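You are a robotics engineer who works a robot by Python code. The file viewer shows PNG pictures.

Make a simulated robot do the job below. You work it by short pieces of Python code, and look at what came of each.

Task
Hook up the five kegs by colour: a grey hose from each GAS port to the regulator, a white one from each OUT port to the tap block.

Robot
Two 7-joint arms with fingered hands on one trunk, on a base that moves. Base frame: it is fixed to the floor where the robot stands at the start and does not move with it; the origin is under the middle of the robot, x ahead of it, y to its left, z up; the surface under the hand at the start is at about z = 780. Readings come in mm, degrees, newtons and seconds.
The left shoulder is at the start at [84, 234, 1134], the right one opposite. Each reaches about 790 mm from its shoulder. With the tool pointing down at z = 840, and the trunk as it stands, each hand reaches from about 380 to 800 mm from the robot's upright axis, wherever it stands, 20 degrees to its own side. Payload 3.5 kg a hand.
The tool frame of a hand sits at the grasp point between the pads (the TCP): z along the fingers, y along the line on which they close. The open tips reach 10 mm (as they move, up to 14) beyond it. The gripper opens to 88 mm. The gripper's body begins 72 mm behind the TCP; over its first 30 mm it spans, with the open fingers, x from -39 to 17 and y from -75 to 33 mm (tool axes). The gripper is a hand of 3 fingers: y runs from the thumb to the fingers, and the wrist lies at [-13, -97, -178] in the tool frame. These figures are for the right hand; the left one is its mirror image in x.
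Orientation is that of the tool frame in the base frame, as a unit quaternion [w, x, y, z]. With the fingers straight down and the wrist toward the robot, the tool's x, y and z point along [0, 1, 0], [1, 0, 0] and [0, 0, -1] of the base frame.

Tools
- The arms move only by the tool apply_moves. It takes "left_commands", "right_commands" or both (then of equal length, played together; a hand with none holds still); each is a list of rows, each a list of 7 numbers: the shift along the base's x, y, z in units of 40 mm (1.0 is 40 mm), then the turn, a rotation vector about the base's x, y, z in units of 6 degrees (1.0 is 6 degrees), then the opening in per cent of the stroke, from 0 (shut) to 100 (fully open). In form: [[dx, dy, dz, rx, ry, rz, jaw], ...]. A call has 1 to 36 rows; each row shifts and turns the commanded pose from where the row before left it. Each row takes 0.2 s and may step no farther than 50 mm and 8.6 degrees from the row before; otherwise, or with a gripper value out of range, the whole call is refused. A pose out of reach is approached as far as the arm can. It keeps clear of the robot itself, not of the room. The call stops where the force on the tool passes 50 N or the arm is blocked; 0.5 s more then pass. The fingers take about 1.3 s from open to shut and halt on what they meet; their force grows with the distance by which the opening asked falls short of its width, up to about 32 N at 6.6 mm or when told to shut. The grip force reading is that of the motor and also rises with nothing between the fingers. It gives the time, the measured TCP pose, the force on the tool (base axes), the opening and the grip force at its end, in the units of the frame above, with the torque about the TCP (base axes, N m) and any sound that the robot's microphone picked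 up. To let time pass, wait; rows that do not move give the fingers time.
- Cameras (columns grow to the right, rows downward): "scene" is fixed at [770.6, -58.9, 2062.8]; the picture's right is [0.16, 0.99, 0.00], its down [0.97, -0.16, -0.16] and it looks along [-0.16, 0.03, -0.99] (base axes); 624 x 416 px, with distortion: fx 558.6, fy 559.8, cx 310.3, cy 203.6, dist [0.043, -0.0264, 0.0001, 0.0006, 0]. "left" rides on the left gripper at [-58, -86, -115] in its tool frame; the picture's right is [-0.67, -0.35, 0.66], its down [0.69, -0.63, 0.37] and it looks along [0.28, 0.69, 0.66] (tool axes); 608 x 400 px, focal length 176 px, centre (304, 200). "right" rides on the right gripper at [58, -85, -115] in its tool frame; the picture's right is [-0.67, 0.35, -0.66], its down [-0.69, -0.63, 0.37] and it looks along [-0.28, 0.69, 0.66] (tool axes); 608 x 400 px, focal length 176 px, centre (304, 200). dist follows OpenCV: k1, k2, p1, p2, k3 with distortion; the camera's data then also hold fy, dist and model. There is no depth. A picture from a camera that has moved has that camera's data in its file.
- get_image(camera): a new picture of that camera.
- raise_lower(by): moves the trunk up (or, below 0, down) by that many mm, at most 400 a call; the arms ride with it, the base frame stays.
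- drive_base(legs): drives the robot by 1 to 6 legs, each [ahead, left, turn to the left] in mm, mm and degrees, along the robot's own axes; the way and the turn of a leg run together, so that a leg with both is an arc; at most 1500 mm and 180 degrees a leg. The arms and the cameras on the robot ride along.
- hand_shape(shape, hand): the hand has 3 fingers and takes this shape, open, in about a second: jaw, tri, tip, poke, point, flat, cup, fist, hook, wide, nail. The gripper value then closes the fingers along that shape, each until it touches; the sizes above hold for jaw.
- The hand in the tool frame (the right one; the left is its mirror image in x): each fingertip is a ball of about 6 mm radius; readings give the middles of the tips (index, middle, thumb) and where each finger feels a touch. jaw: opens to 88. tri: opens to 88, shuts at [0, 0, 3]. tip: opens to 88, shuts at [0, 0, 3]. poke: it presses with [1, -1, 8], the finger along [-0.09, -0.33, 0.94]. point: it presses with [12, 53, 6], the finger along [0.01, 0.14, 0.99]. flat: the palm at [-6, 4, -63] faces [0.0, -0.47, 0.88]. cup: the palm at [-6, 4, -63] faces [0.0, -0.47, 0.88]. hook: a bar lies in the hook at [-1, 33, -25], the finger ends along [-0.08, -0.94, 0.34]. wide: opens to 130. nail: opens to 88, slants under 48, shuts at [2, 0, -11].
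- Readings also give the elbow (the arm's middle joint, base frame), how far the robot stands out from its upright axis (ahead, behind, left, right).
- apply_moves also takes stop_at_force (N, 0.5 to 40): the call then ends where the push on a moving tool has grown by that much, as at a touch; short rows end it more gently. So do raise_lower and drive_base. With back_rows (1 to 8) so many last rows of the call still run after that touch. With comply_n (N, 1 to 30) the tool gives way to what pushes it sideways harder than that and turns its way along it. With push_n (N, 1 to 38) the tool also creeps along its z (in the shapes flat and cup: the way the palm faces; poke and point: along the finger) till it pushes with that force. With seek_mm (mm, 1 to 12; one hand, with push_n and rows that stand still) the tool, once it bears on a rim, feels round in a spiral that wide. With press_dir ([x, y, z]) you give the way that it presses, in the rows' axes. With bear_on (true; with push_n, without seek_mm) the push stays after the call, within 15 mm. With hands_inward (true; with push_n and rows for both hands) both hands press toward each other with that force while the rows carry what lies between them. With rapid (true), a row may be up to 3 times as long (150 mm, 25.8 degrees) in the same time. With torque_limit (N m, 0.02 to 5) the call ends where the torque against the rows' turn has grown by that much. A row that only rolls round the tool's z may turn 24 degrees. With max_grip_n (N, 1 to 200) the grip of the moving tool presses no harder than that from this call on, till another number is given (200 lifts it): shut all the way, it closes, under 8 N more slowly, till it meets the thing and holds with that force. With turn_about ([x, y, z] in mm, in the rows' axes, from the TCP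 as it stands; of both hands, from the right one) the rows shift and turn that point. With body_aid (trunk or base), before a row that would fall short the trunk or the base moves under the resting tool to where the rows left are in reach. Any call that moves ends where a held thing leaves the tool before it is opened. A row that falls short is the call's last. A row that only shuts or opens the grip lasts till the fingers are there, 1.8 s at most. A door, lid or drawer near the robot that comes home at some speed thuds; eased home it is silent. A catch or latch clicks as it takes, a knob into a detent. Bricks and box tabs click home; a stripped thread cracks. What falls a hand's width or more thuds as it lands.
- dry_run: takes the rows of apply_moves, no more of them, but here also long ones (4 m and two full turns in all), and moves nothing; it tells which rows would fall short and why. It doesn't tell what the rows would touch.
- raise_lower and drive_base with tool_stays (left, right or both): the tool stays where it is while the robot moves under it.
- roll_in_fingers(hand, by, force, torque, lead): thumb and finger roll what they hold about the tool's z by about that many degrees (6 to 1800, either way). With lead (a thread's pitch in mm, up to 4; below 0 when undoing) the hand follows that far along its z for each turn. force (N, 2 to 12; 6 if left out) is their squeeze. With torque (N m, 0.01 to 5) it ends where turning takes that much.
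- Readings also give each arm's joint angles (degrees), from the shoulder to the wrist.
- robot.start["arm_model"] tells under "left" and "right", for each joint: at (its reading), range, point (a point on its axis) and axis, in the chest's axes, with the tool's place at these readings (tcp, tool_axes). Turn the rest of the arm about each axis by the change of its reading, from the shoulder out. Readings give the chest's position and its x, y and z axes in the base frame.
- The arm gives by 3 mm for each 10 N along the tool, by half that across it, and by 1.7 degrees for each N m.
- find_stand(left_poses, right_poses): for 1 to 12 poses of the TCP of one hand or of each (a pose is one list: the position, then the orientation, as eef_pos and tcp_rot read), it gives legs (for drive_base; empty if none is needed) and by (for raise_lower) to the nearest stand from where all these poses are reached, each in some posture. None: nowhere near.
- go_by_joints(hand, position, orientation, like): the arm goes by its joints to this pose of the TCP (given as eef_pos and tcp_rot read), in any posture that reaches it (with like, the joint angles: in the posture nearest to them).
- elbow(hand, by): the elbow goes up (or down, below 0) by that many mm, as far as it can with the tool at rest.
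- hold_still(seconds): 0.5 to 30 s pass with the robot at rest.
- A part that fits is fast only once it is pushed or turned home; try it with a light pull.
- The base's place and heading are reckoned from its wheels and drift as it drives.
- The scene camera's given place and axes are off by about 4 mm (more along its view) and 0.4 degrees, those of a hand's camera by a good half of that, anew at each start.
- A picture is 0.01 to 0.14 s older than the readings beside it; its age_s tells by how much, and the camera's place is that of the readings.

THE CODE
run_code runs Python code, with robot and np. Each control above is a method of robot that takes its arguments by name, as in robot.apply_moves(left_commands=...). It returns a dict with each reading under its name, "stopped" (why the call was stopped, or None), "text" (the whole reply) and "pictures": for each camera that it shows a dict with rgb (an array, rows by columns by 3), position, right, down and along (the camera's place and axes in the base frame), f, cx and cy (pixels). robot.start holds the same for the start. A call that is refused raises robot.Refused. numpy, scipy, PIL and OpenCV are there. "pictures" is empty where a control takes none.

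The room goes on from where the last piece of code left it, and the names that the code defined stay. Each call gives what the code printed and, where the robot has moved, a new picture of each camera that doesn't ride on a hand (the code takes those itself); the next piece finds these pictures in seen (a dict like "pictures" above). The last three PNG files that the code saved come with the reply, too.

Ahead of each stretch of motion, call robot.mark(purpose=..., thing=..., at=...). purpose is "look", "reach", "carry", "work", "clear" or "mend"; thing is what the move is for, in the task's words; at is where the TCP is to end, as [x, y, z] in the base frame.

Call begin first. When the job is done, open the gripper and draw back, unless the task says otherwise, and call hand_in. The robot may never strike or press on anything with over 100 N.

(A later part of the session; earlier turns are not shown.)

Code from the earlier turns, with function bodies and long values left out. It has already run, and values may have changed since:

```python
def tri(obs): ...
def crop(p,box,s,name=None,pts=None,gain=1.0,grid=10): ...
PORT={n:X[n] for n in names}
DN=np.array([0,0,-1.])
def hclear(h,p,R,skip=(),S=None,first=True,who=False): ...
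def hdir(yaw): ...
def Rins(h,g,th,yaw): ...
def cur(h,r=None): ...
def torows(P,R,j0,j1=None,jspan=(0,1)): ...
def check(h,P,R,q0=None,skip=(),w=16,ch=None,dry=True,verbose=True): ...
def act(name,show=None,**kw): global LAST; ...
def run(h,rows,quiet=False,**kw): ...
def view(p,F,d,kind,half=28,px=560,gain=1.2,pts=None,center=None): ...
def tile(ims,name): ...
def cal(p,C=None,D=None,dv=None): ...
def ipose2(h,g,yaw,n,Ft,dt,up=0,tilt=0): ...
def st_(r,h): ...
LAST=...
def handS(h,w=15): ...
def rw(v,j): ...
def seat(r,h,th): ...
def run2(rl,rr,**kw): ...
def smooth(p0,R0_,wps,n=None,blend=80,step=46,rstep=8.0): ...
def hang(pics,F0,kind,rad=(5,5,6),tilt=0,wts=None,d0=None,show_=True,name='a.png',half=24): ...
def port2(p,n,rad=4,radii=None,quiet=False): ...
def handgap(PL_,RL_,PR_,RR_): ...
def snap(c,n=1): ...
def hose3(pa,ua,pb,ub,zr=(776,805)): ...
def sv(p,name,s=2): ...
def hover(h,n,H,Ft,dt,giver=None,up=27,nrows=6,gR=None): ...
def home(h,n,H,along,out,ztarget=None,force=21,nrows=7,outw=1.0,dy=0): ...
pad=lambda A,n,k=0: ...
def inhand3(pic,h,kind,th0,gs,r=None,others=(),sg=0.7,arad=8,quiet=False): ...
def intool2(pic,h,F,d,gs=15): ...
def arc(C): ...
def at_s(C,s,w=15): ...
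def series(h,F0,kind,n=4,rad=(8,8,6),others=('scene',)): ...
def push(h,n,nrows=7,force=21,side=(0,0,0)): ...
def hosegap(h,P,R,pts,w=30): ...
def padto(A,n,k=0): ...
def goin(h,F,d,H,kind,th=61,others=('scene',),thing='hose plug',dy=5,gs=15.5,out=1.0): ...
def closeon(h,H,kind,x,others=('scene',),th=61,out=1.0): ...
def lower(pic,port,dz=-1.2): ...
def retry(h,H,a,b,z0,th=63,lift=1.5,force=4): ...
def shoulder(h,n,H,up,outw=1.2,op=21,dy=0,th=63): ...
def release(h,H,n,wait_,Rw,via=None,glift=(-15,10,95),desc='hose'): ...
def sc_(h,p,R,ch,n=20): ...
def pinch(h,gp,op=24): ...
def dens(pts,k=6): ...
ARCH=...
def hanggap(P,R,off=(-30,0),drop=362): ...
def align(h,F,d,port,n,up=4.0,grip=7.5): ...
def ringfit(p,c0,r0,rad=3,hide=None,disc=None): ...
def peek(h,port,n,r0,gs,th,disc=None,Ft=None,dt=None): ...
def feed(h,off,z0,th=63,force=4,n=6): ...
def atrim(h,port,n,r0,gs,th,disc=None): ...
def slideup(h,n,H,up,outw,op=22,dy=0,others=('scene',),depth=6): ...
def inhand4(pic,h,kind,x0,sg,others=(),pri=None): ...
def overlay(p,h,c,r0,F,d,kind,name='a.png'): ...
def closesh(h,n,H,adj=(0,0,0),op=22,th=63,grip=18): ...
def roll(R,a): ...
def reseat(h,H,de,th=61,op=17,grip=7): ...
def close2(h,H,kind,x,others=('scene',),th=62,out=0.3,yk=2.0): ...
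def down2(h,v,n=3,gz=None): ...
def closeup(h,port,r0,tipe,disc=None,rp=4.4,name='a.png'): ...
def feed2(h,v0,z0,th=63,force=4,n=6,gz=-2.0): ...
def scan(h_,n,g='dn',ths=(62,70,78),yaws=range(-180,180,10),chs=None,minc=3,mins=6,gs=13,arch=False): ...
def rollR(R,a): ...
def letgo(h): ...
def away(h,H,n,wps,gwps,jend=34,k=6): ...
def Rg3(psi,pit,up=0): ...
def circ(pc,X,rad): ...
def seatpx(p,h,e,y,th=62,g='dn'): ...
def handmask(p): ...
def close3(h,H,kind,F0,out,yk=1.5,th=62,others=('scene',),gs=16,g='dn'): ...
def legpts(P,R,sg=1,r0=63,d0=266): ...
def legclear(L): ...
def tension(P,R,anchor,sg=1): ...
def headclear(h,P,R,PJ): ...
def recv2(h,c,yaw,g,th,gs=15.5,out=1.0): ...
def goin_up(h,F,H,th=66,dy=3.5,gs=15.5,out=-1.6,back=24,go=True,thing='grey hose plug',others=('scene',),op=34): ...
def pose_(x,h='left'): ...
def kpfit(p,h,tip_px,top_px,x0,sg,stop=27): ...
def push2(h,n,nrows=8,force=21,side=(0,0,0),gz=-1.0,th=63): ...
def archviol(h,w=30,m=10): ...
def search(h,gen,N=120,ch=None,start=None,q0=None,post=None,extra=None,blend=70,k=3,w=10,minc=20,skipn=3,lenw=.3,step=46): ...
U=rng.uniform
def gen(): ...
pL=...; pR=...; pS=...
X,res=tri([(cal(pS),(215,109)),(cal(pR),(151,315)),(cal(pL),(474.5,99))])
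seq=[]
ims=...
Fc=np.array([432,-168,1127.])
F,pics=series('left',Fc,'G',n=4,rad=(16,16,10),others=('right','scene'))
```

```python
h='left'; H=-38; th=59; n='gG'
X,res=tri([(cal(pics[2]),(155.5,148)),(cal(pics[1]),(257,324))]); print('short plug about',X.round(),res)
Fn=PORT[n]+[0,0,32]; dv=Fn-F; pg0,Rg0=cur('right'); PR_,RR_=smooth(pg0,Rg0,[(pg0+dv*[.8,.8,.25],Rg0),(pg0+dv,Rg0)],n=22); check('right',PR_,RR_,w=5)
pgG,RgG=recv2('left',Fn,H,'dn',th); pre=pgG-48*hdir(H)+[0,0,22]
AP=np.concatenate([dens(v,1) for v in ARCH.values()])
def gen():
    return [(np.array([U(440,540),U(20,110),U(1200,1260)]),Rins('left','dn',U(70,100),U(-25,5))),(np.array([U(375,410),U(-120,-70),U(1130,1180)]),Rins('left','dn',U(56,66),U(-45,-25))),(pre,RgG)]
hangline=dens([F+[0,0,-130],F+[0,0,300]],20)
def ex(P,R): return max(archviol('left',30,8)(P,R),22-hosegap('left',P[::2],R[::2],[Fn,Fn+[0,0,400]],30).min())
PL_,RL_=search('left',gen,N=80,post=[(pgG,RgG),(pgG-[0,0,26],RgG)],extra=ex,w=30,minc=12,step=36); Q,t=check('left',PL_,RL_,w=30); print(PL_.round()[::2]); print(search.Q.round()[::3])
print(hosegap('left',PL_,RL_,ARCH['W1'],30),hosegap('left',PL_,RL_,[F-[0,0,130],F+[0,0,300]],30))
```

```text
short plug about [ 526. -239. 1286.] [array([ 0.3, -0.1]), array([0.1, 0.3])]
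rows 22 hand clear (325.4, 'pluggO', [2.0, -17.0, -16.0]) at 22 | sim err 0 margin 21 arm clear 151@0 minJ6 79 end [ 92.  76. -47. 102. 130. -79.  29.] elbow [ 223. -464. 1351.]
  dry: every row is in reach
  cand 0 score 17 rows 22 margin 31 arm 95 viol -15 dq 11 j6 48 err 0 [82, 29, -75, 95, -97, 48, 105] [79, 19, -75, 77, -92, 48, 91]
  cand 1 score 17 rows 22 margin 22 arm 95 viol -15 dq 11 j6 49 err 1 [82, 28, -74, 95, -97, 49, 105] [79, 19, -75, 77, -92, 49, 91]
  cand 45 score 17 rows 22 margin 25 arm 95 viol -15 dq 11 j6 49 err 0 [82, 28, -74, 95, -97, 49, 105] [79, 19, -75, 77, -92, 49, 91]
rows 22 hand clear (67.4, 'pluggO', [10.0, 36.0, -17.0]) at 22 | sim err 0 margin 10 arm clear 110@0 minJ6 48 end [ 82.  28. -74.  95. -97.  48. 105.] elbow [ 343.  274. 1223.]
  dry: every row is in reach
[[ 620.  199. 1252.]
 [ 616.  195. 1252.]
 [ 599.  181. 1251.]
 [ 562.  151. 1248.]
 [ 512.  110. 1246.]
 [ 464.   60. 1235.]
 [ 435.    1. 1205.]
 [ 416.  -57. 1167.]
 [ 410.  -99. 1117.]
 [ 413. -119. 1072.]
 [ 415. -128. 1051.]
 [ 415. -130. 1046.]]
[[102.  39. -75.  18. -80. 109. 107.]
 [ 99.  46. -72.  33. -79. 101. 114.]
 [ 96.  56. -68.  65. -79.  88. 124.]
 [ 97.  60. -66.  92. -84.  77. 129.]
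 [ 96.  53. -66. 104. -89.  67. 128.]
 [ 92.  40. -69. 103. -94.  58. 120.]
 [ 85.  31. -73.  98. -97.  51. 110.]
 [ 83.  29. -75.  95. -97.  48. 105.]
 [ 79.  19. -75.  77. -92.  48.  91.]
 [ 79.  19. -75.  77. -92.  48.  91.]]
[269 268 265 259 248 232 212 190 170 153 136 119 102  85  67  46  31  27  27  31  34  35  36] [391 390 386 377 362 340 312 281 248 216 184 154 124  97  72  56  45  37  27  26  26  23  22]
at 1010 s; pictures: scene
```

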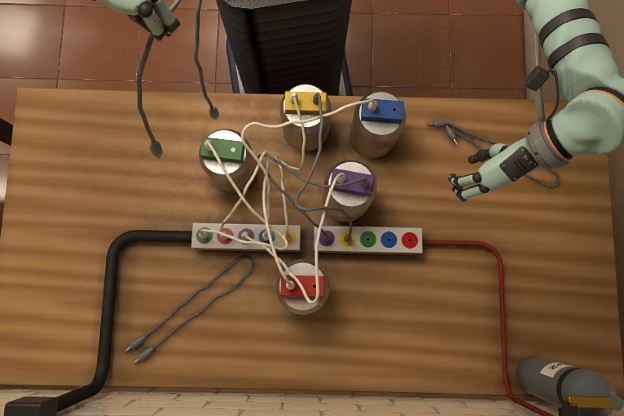

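```python
print(handgap(PL_,RL_,PR_,RR_).min())
robot.mark(purpose='reach',thing='grey hose plug for the green keg GAS port',at=[float(v) for v in pgG])
r=run2(torows(PL_,RL_,34),torows(PR_,RR_,0)); st_(r,'left'); st_(r,'right'); print(r['left_joint angles'],r['right_fingertips'])
F,pics=series('left',Fn,'G',n=4,rad=(10,10,6),others=('right','scene')); tile([view(p,F,DN,'G') for p in pics],'a.png'); sv(pics[0],'b.png'); print(port2(pics[0],'gG'))
```

```text
157.40825624781246
t 1015.0 None pos [415.9, -129.9, 1048.0] F [0.4, 0.4, 0.4] w 27.9 gf 0.0 touch None 
t 1015.0 None pos [472.0, -166.1, 1350.6] F [0.0, 0.8, -0.1] w 0.0 gf 11.5 touch None 
[82.2, 28.7, -73.9, 95.8, -98.0, 48.9, 105.8] [[4.3, 3.9, -10.0], [-7.8, -1.7, -48.8], [1.8, -9.1, -10.8]]
front [ 453.5 -155.8 1006.3] d [0.0, 0.0, -1.0] scores [0.3, 0.34, 0.52]
front [ 453.5 -155.7 1006.4] d [0.0, 0.0, -1.0] scores [0.31, 0.35, 0.52]
front [ 453.5 -155.8 1006.3] d [0.0, 0.0, -1.0] scores [0.31, 0.35, 0.52]
front [ 453.5 -155.7 1006.4] d [0.0, 0.0, -1.0] scores [0.3, 0.35, 0.52]
mean [ 453.5 -155.8 1006.4] spread [0. 0. 0.]
port gG off [-0.1 -0.3] radii [3.5] score 0.54
[ 454.8 -161.7  973.9]
at 1015 s; pictures: scene, a.png, b.png
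```

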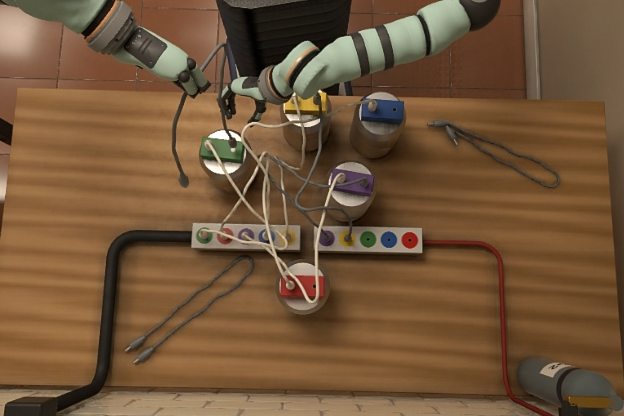

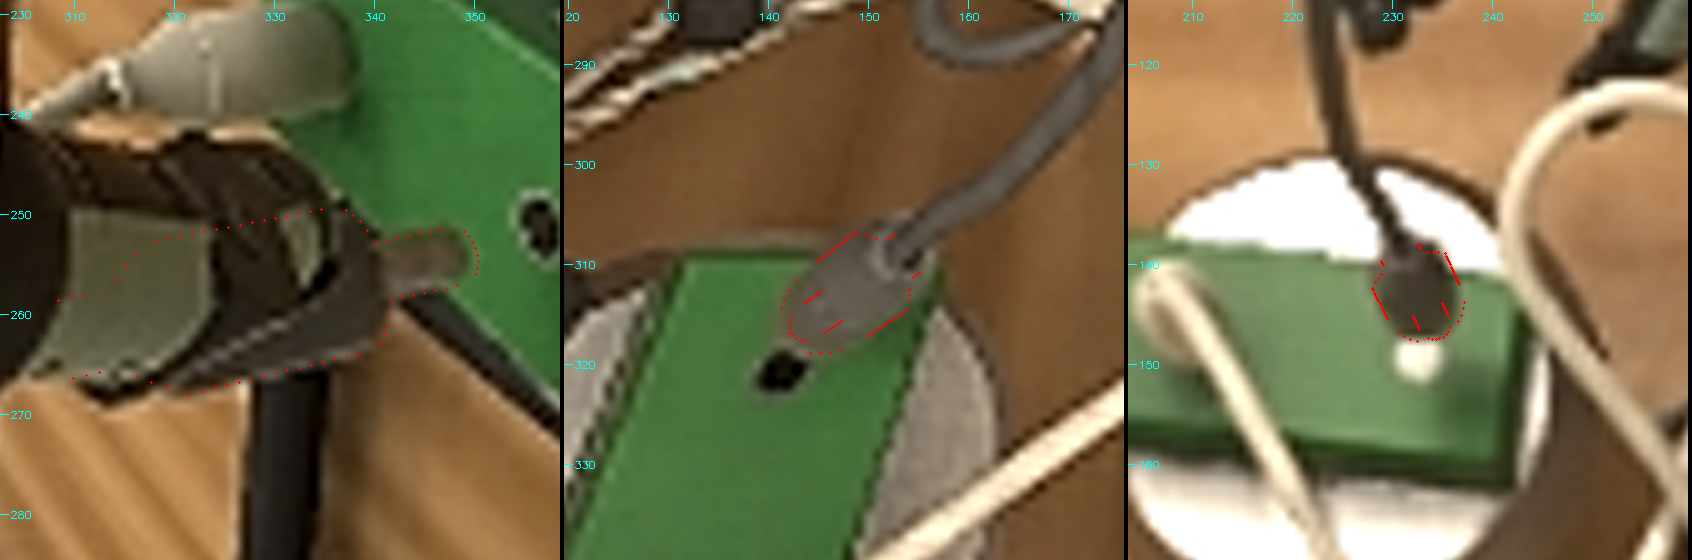

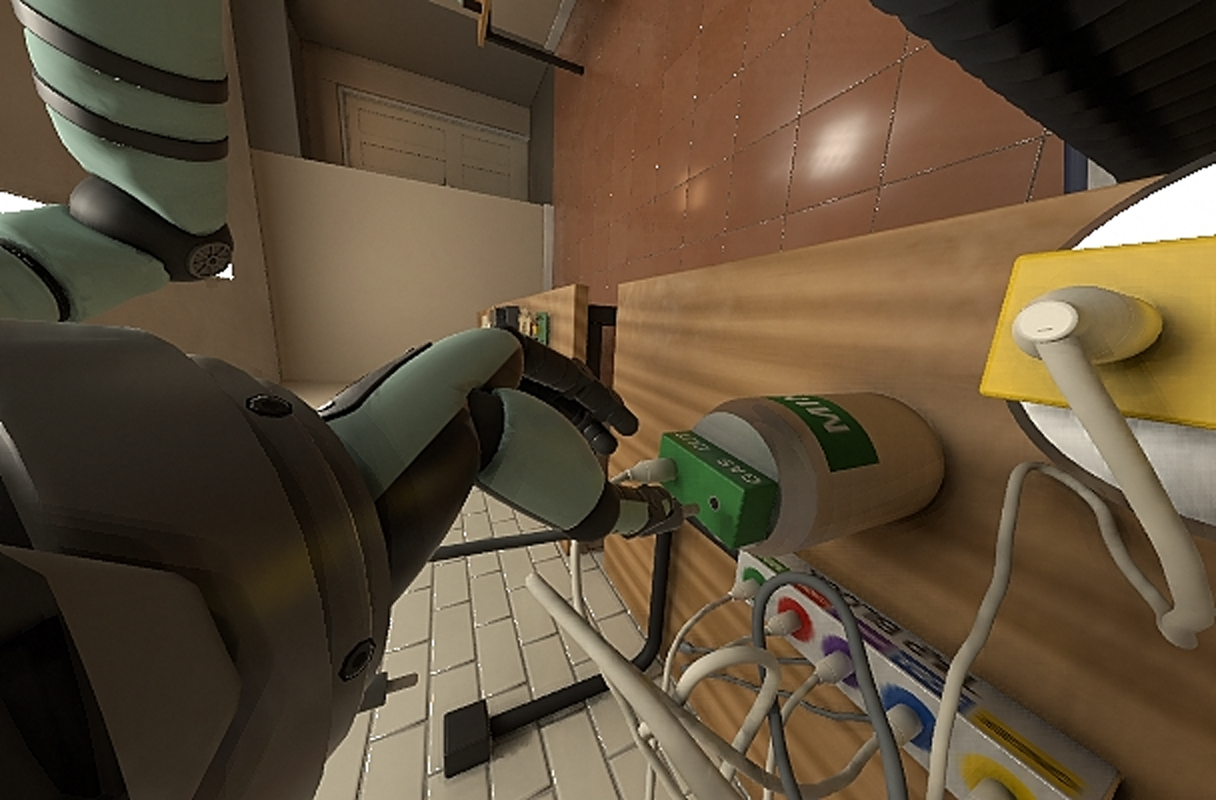

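```python
Fe=np.array([454,-158,1006.3]); F2,d2=goin('left',Fe,DN,H,'G',th=59,others=('right','scene'),thing='grey hose plug for the green keg GAS port',dy=2.5,out=1.0)
pics=[snap('left',2),snap('right'),snap('scene')]; tile([view(p,F2,d2,'G') for p in pics],'a.png'); crop(pics[0],(273,195,363,275),10,'b.png',gain=2.0,grid=5);
```

```text
rows 6 hand clear (20.6, 'pluggO', [10.0, 36.0, -17.0]) at 6 | sim err 0 margin 44 arm clear 99@5 minJ6 49 end [ 81.  21. -73.  79. -92.  51.  92.] elbow [ 341.  237. 1205.]
  dry: every row is in reach
t 1016.7 None pos [450.8, -156.2, 1024.6] F [-0.5, -0.1, -0.6] w 27.9 gf 0.1 touch None 
[-2.7 -1.7  0.2]
front [ 453.1 -158.  1007.1] d [0.02, -0.07, -1.0] scores [0.4, 0.35, 0.39]
plug in tool: along 15.4 out 1.7 y -0.6 theta 59.1
plug in tool: along 14.7 out 0.1 y -0.6 theta 62.6
use [14.9  0.7 -0.6]
at 1017 s; pictures: scene, a.png, b.png
```

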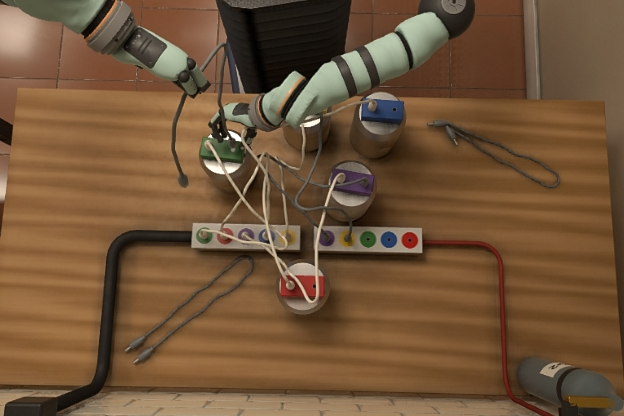

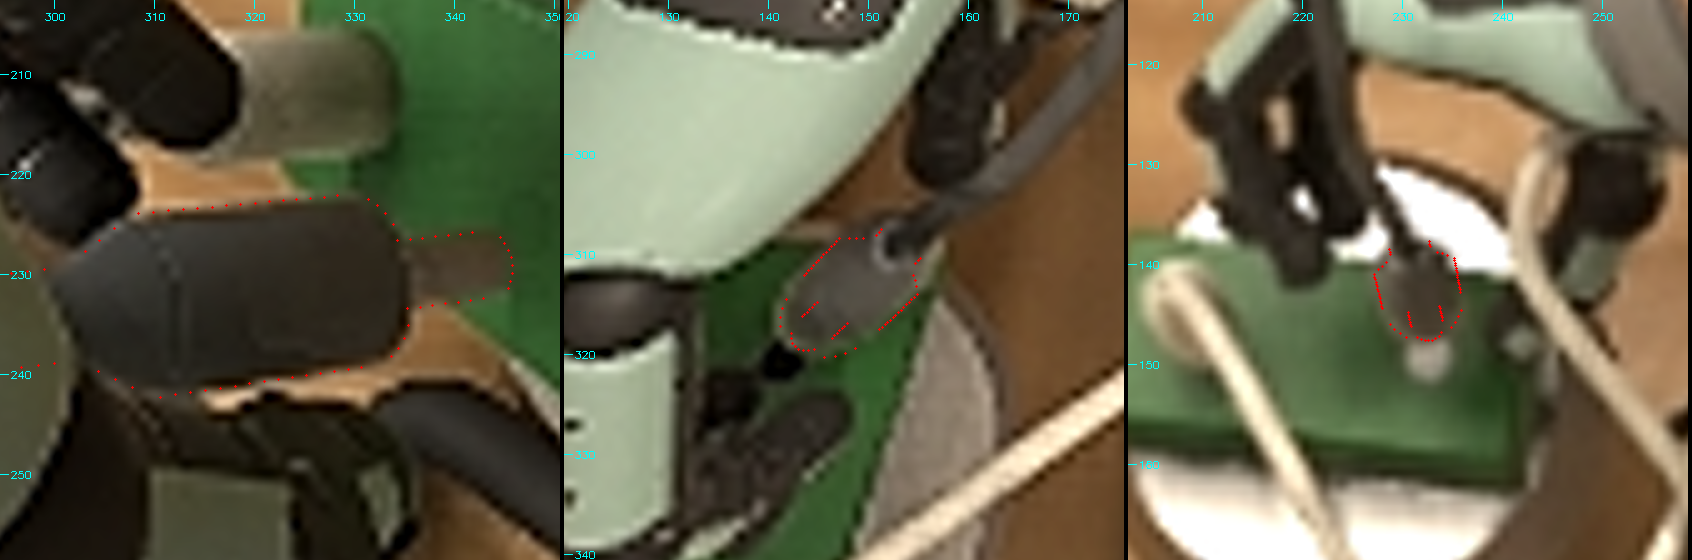

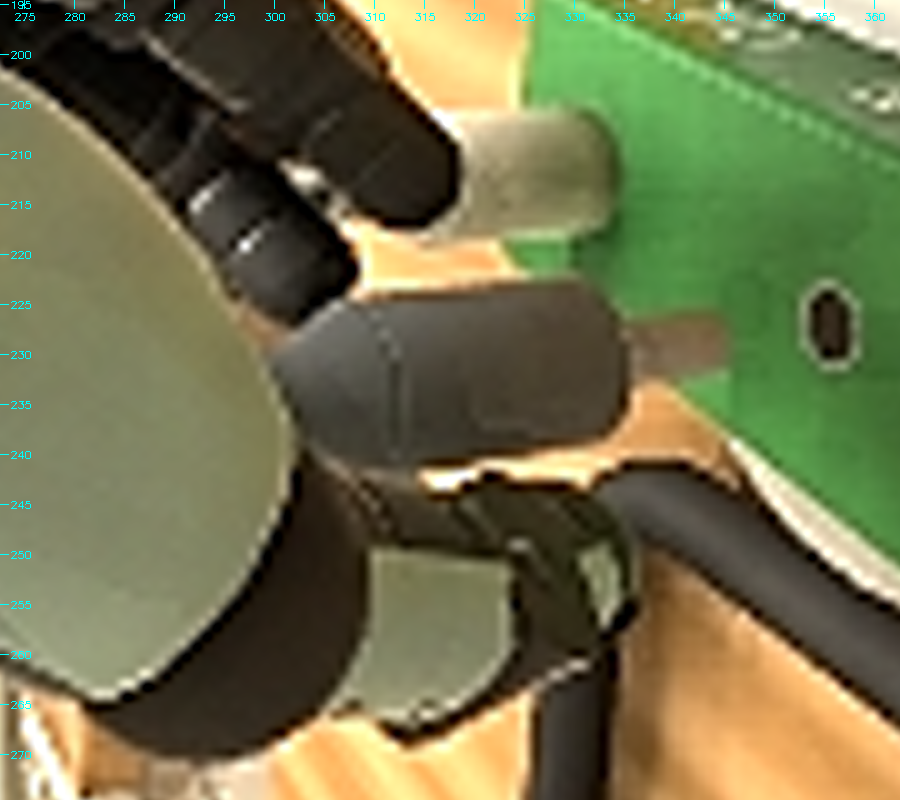

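```python
Fs=[]
for i in range(4):
    act('hold_still',seconds=0.55)
    pics=[snap('left'),snap('right'),snap('scene')]; F3,d3=hang(pics,F2,'G',rad=(4,4,2),wts=[1,.5,.6]); Fs.append(F3); intool2(pics[0],'left',F3,DN)
print(np.mean(Fs,0).round(1),np.ptp(Fs,axis=0).round(1))
```

```text
front [ 452.5 -156.8 1007.4] d [0.0, 0.0, -1.0] scores [0.41, 0.32, 0.41]
plug in tool: along 14.4 out -0.2 y -0.4 theta 59.0
front [ 452.7 -156.8 1007.3] d [0.0, 0.0, -1.0] scores [0.39, 0.32, 0.41]
plug in tool: along 14.5 out -0.1 y -0.4 theta 59.0
front [ 452.6 -156.8 1007.4] d [0.0, 0.0, -1.0] scores [0.39, 0.3, 0.41]
plug in tool: along 14.4 out -0.1 y -0.4 theta 59.0
front [ 452.6 -156.8 1007.6] d [0.0, 0.0, -1.0] scores [0.4, 0.31, 0.41]
plug in tool: along 14.2 out -0.1 y -0.4 theta 59.0
[ 452.6 -156.8 1007.4] [0.2 0.  0.3]
at 1019 s; pictures: scene, a.png
```

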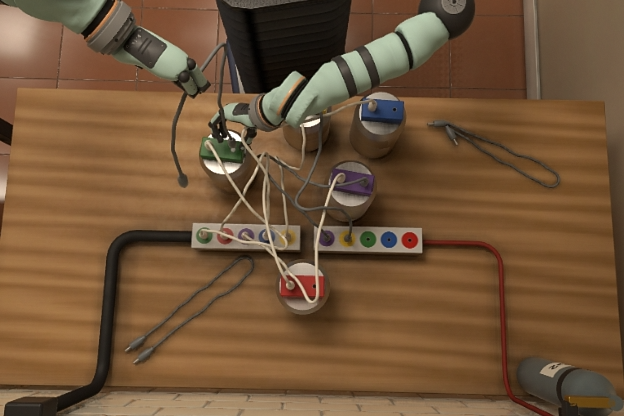

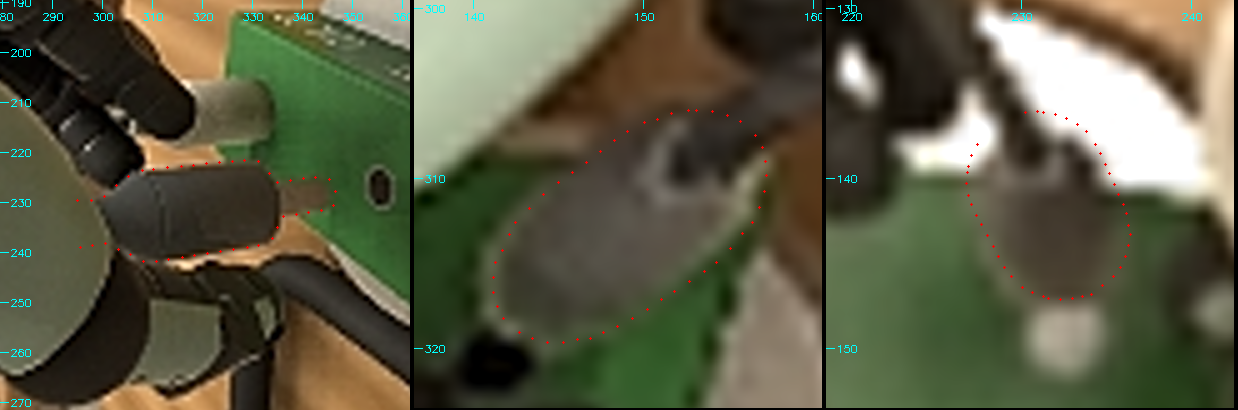

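```python
F0=np.array([452.9,-156.7,1007.1])
s_=close3('left',H,'G',F0,out=1.3,th=59)
pics=[snap('left',3),snap('right',2),snap('scene',2)]
if s_ is not None:
    F,d,Ft,dt=inhand4(pics[0],'left','G',[16,-s_[0]-1.6,s_[1]+.4,61,0],[1.3,.8,.7,5,4],others=pics[1:]); tile([view(p,F,d,'G') for p in pics],'a.png')
crop(pics[0],(273,195,363,275),10,'b.png',gain=2.0,grid=5);
```

```text
left over [-0.9 -1.1  0.9]
t 1022.2 None pos [452.5, -152.7, 1024.6] F [-0.1, 0.1, 0.2] w 7.4 gf 3.1 touch [[-1.9, 4.5, 5.6], [8.7, 8.2, 3.3], [1.3, -5.3, 3.7]] 
t 1022.2 gf 3.1 w 7.4 centre [-7.4  0.5] ridges -4.6 1.6 tips y [ 6.4 12.  -9.4]
in hand: along 17.4 out 5.4 y 0.9 theta 66.8 side 1.0 score 0.507 | tip [ 460.1 -161.2  990.3] tilt 7.9
at 1022 s; pictures: scene, a.png, b.png
```

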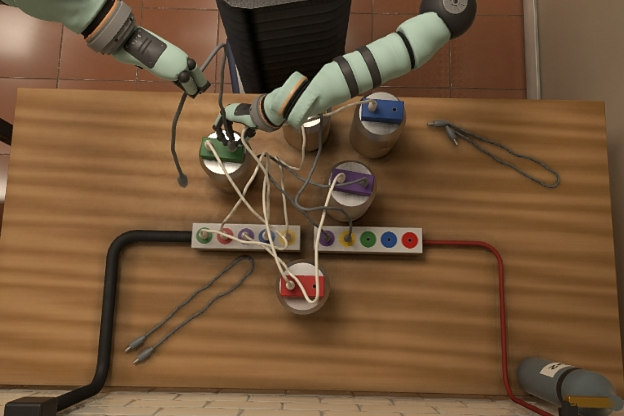

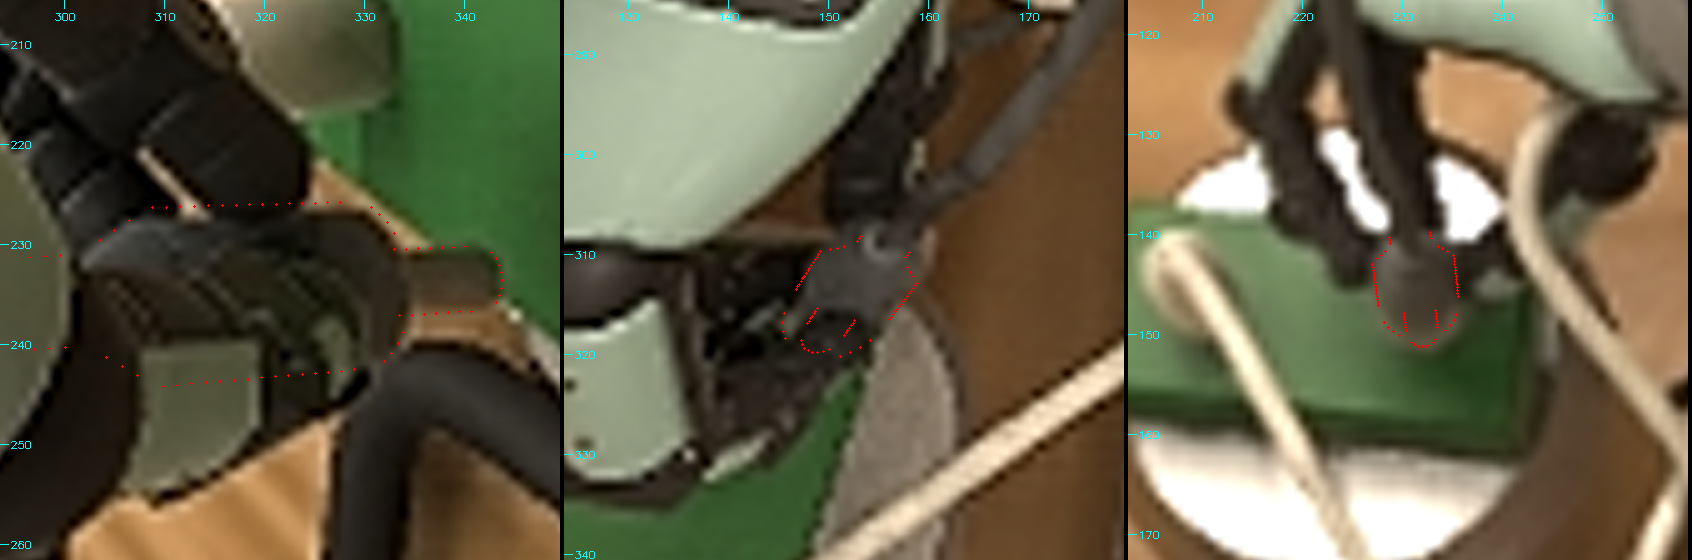

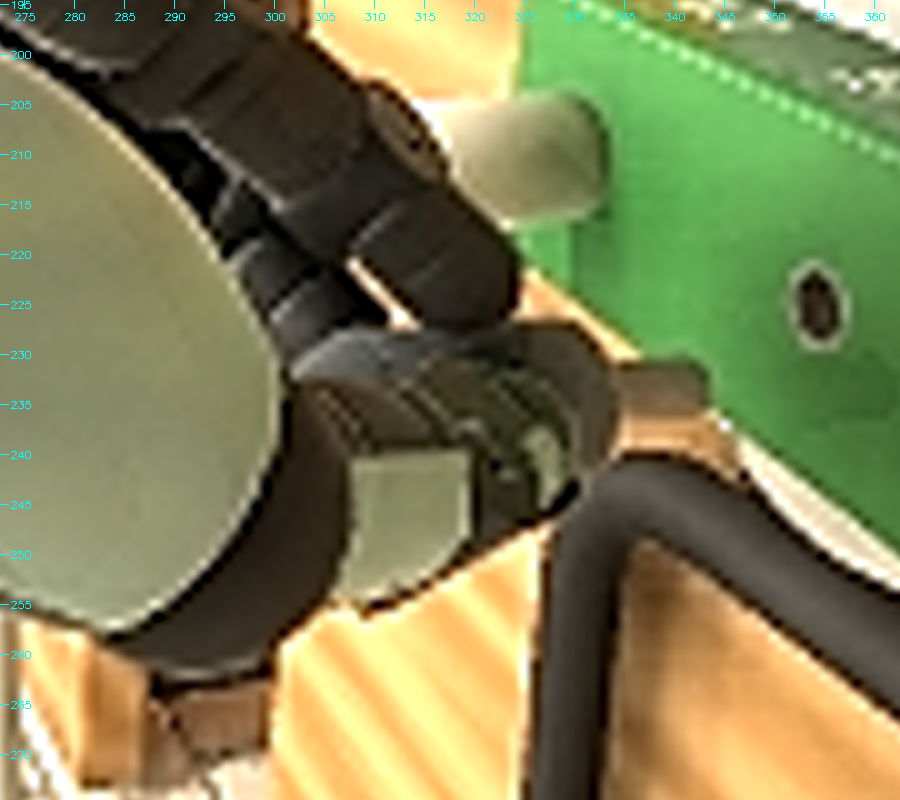

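```python
R0_=cur('left')[1]
r=run('left',[rw([0,0,0],20),rw(2.2*hdir(H)+2.0*R0_[:,1]+[0,0,-.8],20),rw([0,0,0],20),rw([0,0,0],20)],quiet=True); st_(r,'left')
pics=[snap('left',2),snap('right'),snap('scene')]; F3,d3=hang(pics,F0,'G',rad=(4,4,2),wts=[1,.5,.6]); intool2(pics[0],'left',F3,DN); tile([view(p,F3,DN,'G') for p in pics],'a.png')
```

```text
t 1024.0 None pos [452.7, -155.7, 1023.5] F [0.0, -1.4, 0.1] w 18.4 gf 0.1 touch None 
front [ 453.4 -158.5 1009. ] d [0.0, 0.0, -1.0] scores [0.28, 0.25, 0.32]
plug in tool: along 12.3 out 0.5 y 0.9 theta 59.0
at 1024 s; pictures: scene, a.png
```

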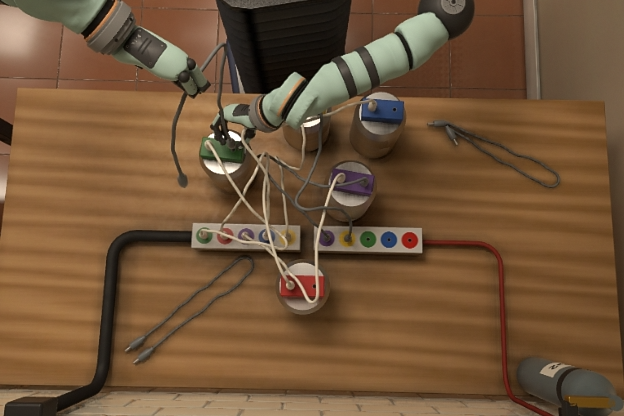

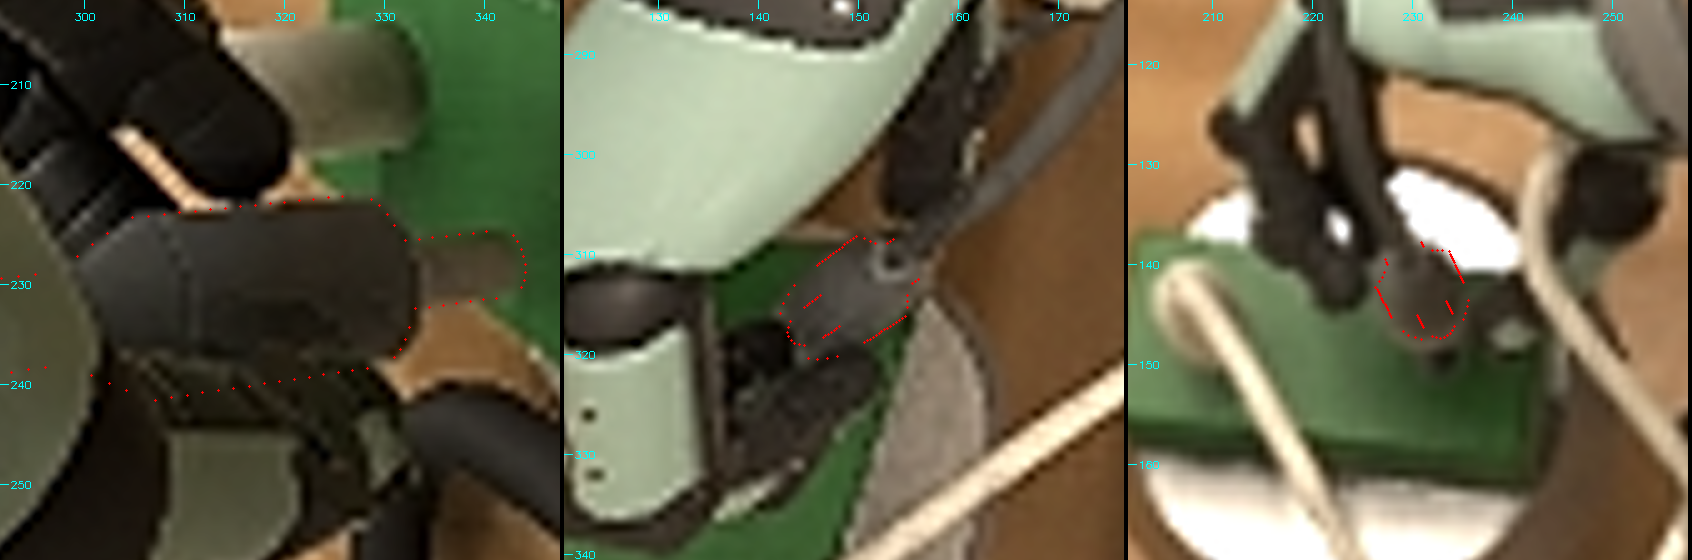

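```python
r=run('left',[rw(0.6*hdir(H)+[0,0,1.5],20)],quiet=True)
r=run('left',[rw([0,0,0],0)],quiet=True,max_grip_n=7); st_(r,'left'); s_=seat(r,'left',59)
pics=[snap('left',3),snap('right',2),snap('scene',2)]
if s_ is not None:
    F,d,Ft,dt=inhand4(pics[0],'left','G',[15,-s_[0]-1.6,s_[1]+.4,61,0],[1.5,.8,.7,5,4],others=pics[1:]); tile([view(p,F,d,'G') for p in pics],'a.png')
crop(pics[0],(273,195,363,275),10,'b.png',gain=2.0,grid=5);
```

```text
t 1025.6 None pos [452.6, -157.2, 1024.3] F [1.4, -0.8, -0.2] w 8.9 gf 6.8 touch [[-4.7, 8.4, 3.1], [5.5, 5.5, 2.2], [-1.0, -7.7, 2.2]] 
t 1025.6 gf 6.8 w 8.9 centre [0.1 0.9] ridges -5.6 1.0 tips y [ 12.7   8.8 -10.6]
in hand: along 15.4 out -2.2 y 1.2 theta 66.6 side -2.2 score 0.590 | tip [ 454.6 -159.7  991.4] tilt 7.8
at 1026 s; pictures: scene, a.png, b.png
```

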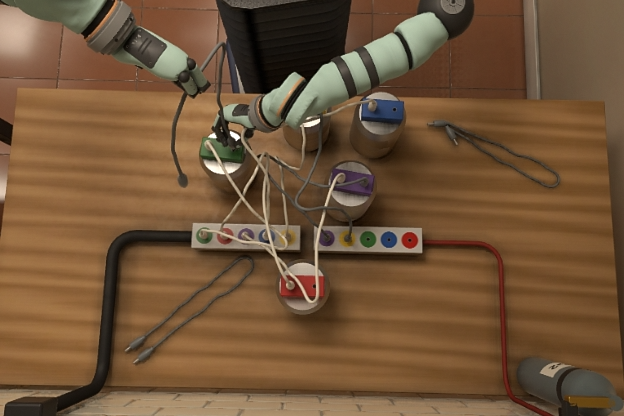

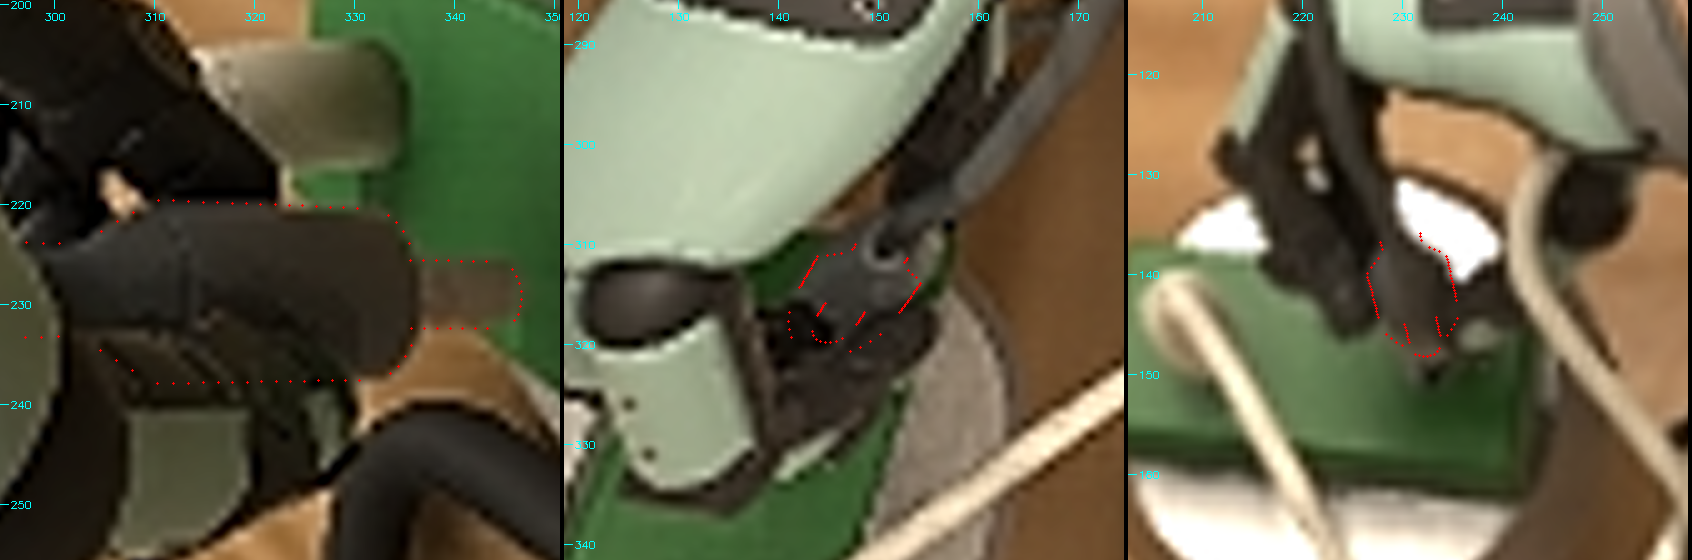

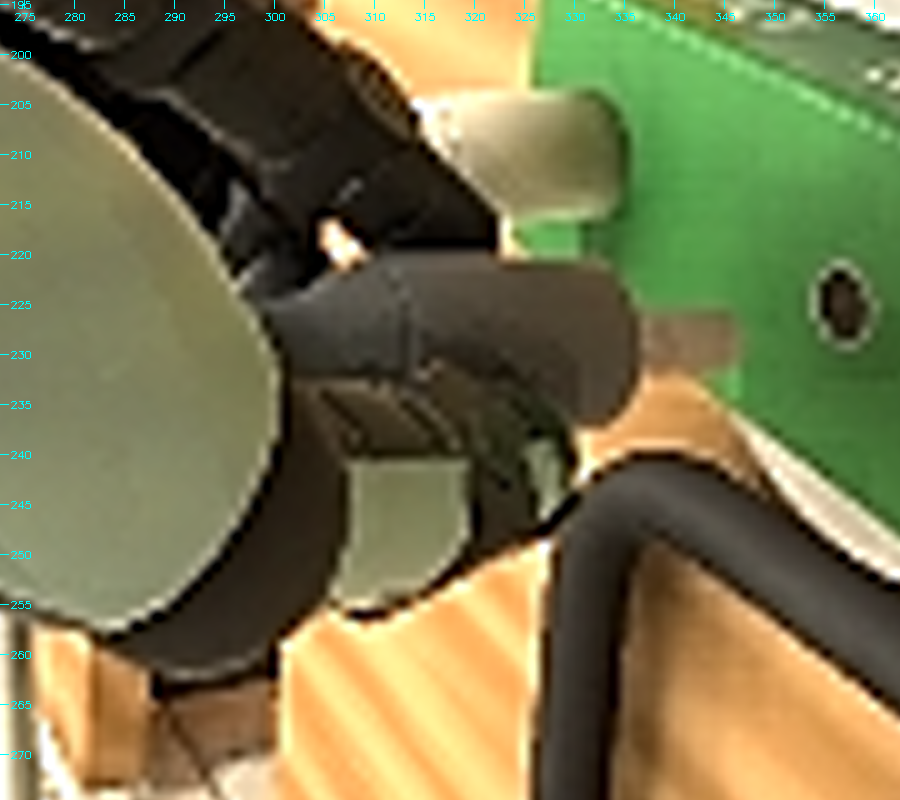

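```python
c=port2(pics[0],'gG'); PORT['gG']=(PORT['gG']+c)/2
p1,R1=ipose2('left','dn',H,'gG',Ft,dt,up=20.5); print(p1-cur('left')[0], hclear('left',p1-[0,0,14],R1,S=handS('left',22),first=False,who=True))
r=hover('left','gG',H,Ft,dt,giver=np.array([1.5,-3,-13.5]),up=20.5,nrows=4); s_=seat(r,'left',66)
p=snap('left',3); others=[snap('right',2)]
if s_ is not None:
    F,d,Ft,dt=inhand4(p,'left','G',[inhand4.x[0],-s_[0]-1.8,s_[1]+.4,inhand4.x[3],inhand4.x[4]],[.8,.7,.6,3,3],others=others)
c=port2(p,'gG'); overlay(p,'left',c,3.7,F,d,'G'); tile([view(q,F,d,'G') for q in [p]+others],'b.png')
```

```text
port gG off [-2.  -1.1] radii [3.5] score 0.46
[  2.8  -4.4 -11.7] (1.8, 'pluggO', [10.0, 34.0, -17.0])
t 1027.0 None pos [457.6, -160.1, 1014.1] F [-0.4, 0.8, 0.4] w 8.1 gf 7.0 touch [[-4.3, 8.0, 4.3], [5.4, 6.8, 1.7], [-0.7, -5.8, 2.1]] 
t 1027.0 gf 7.0 w 8.1 centre [-0.5  1.5] ridges -6.3 1.8 tips y [ 12.9   8.6 -10.3]
in hand: along 15.1 out -2.0 y 2.0 theta 65.0 side -6.4 score 0.364 | tip [ 455.7 -159.5  980.5] tilt 4.3
port gG off [0.9 0.4] radii [3.6] score 0.44
tip-port [1.  2.2 6.6] hole px [348.9 228.4] tip px [345.1 229.7]
at 1028 s; pictures: scene, a.png, b.png
```

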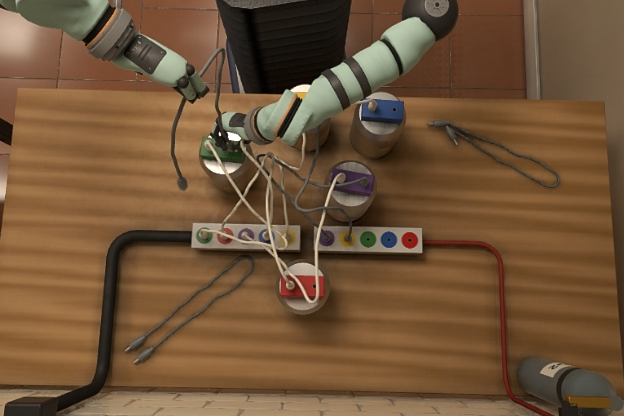

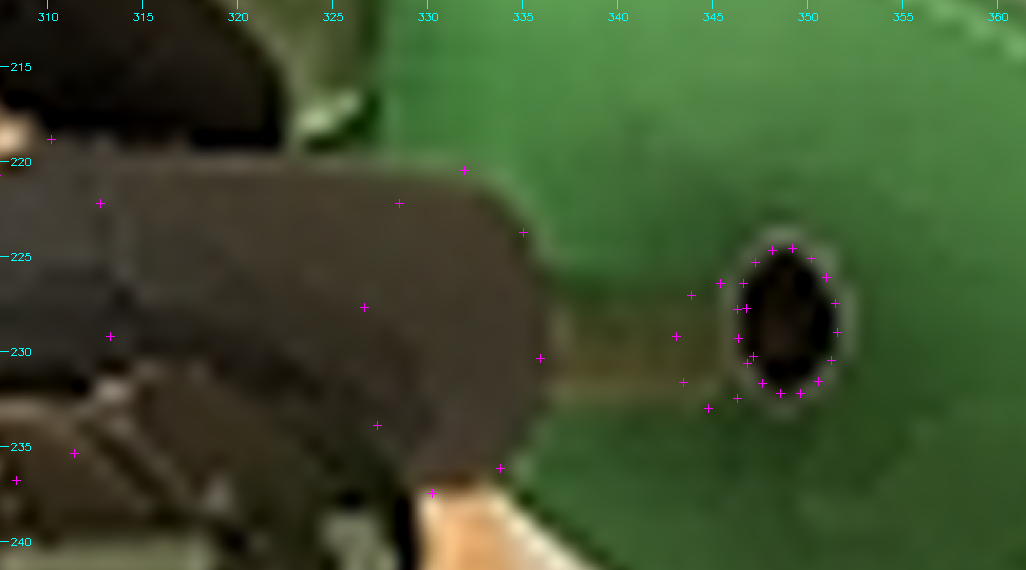

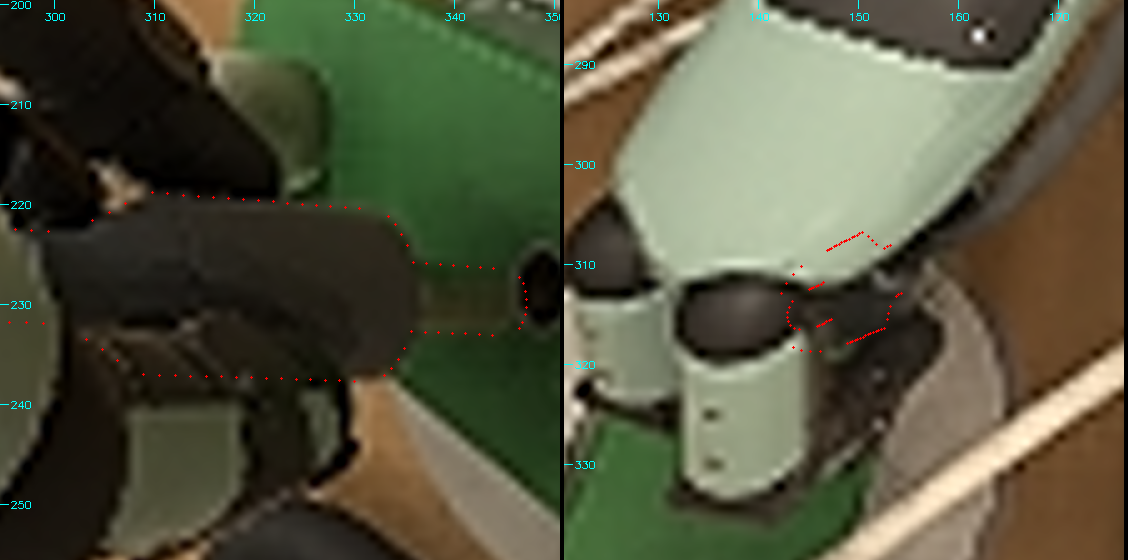

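```python
tip=F+15.5*d; v=np.r_[(c[:2]-tip[:2])*.8,-4.4]
mv=down2('left',v,n=2,gz=-4.6); seat(LAST,'left',66)
p,c=closeup('left',c,3.7,tip+mv,rp=3.0)
```

```text
off [-0.4  0.2 -0.4] F [0.4, 0.6, 0.1]
t 1028.7 gf 6.9 w 8.1 centre [-0.8  1.3] ridges -6.2 1.8 tips y [ 12.9   8.6 -10.3]
port [ 453.8 -162.6  973.9] tip est - port [0.7 1.6 1.8] hole px [346.7 228.6] tip px [346.3 229.5] above hole px [345.2 228.5] J [[-0.08, 0.72, -0.81], [1.06, 0.17, -0.02]]
at 1029 s; pictures: scene, a.png
```

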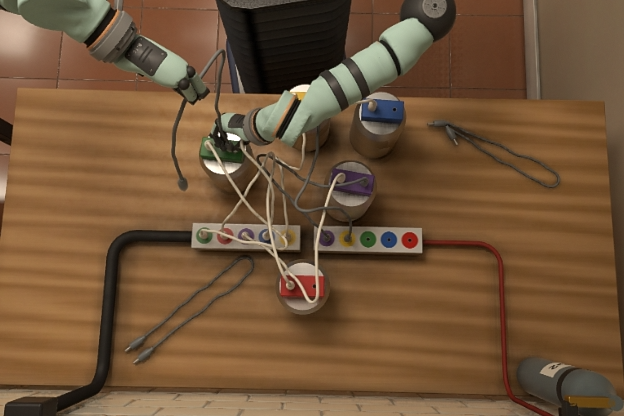

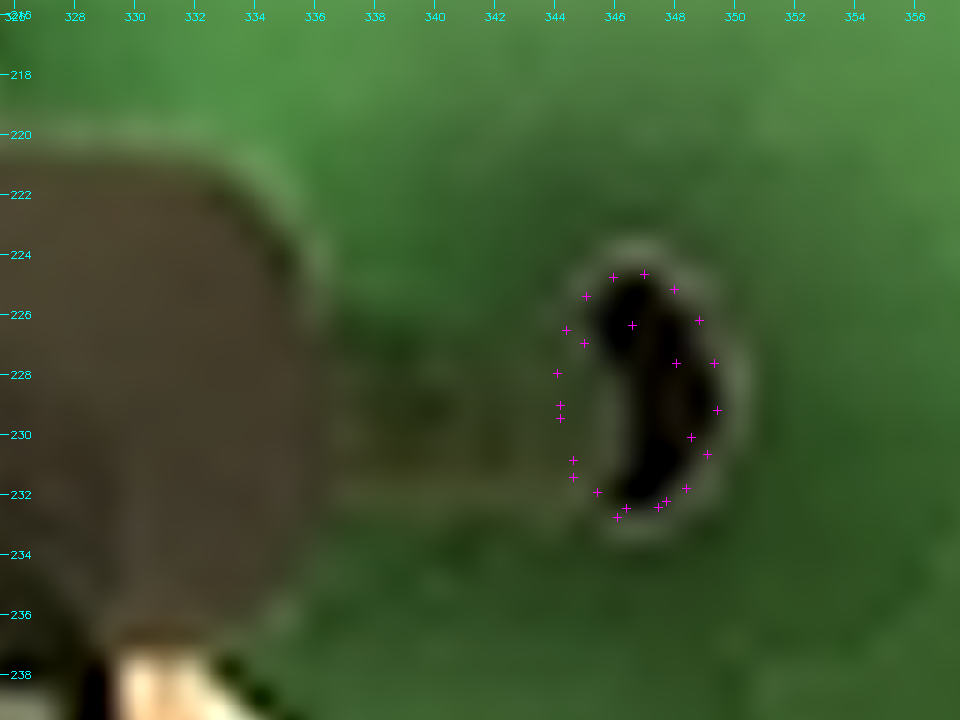

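```python
robot.mark(purpose='work',thing='feed the grey plug into the green keg GAS port',at=[float(v) for v in cur('left')[0]-[0,0,10]])
z0=cur('left')[0][2]-2.5
dep,p=feed2('left',(-1.0,0.4),z0,th=66,n=6,gz=-2.0)
```

```text
t 1029.9 stopped in row 4 (left hand): the force on the tool changed by as much as was asked; the commanded pose now lies on the row's line, as far along as the tool got pos [455.3, -161.7, 1007.3] F [0.0, 0.6, 0.4] w 5.9 gf 7.2 touch [[-4.8, 9.2, 4.0], [6.0, 5.5, 2.4], [-0.8, -5.8, 2.0]] 
depth -0.5
t 1029.9 gf 7.2 w 5.9 centre [-0.2  1.7] ridges -6.5 0.7 tips y [12.2  8.6 -9.7]
at 1030 s; pictures: scene, a.png
```

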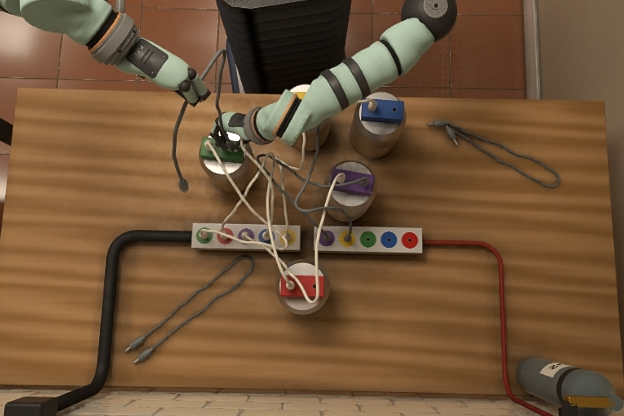

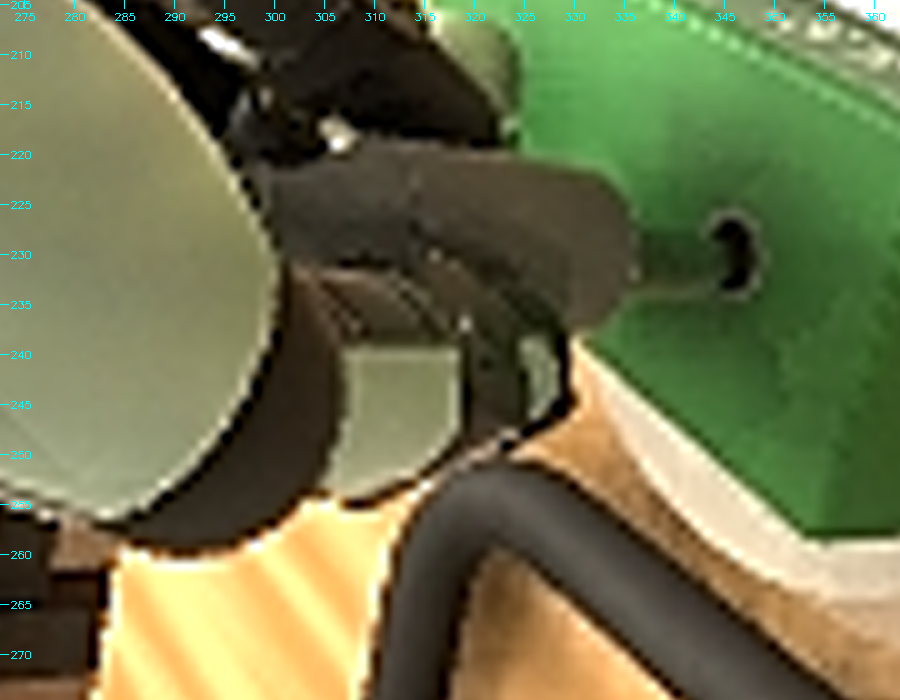

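```python
tipn=cur('left')[0]+cur('left')[1]@(Ft+15.5*dt)
p,c=closeup('left',c,3.7,tipn,rp=3.0,name='b.png'); crop(p,(328,218,356,240),34,'a.png',gain=2.6,grid=2);
```

```text
port [ 453.9 -161.8  973.9] tip est - port [0.1 1.2 0.2] hole px [345.3 230. ] tip px [345.9 230.3] above hole px [345.1 230. ] J [[-0.08, 0.71, -0.82], [1.06, 0.17, -0.01]]
at 1030 s; pictures: b.png, a.png
```

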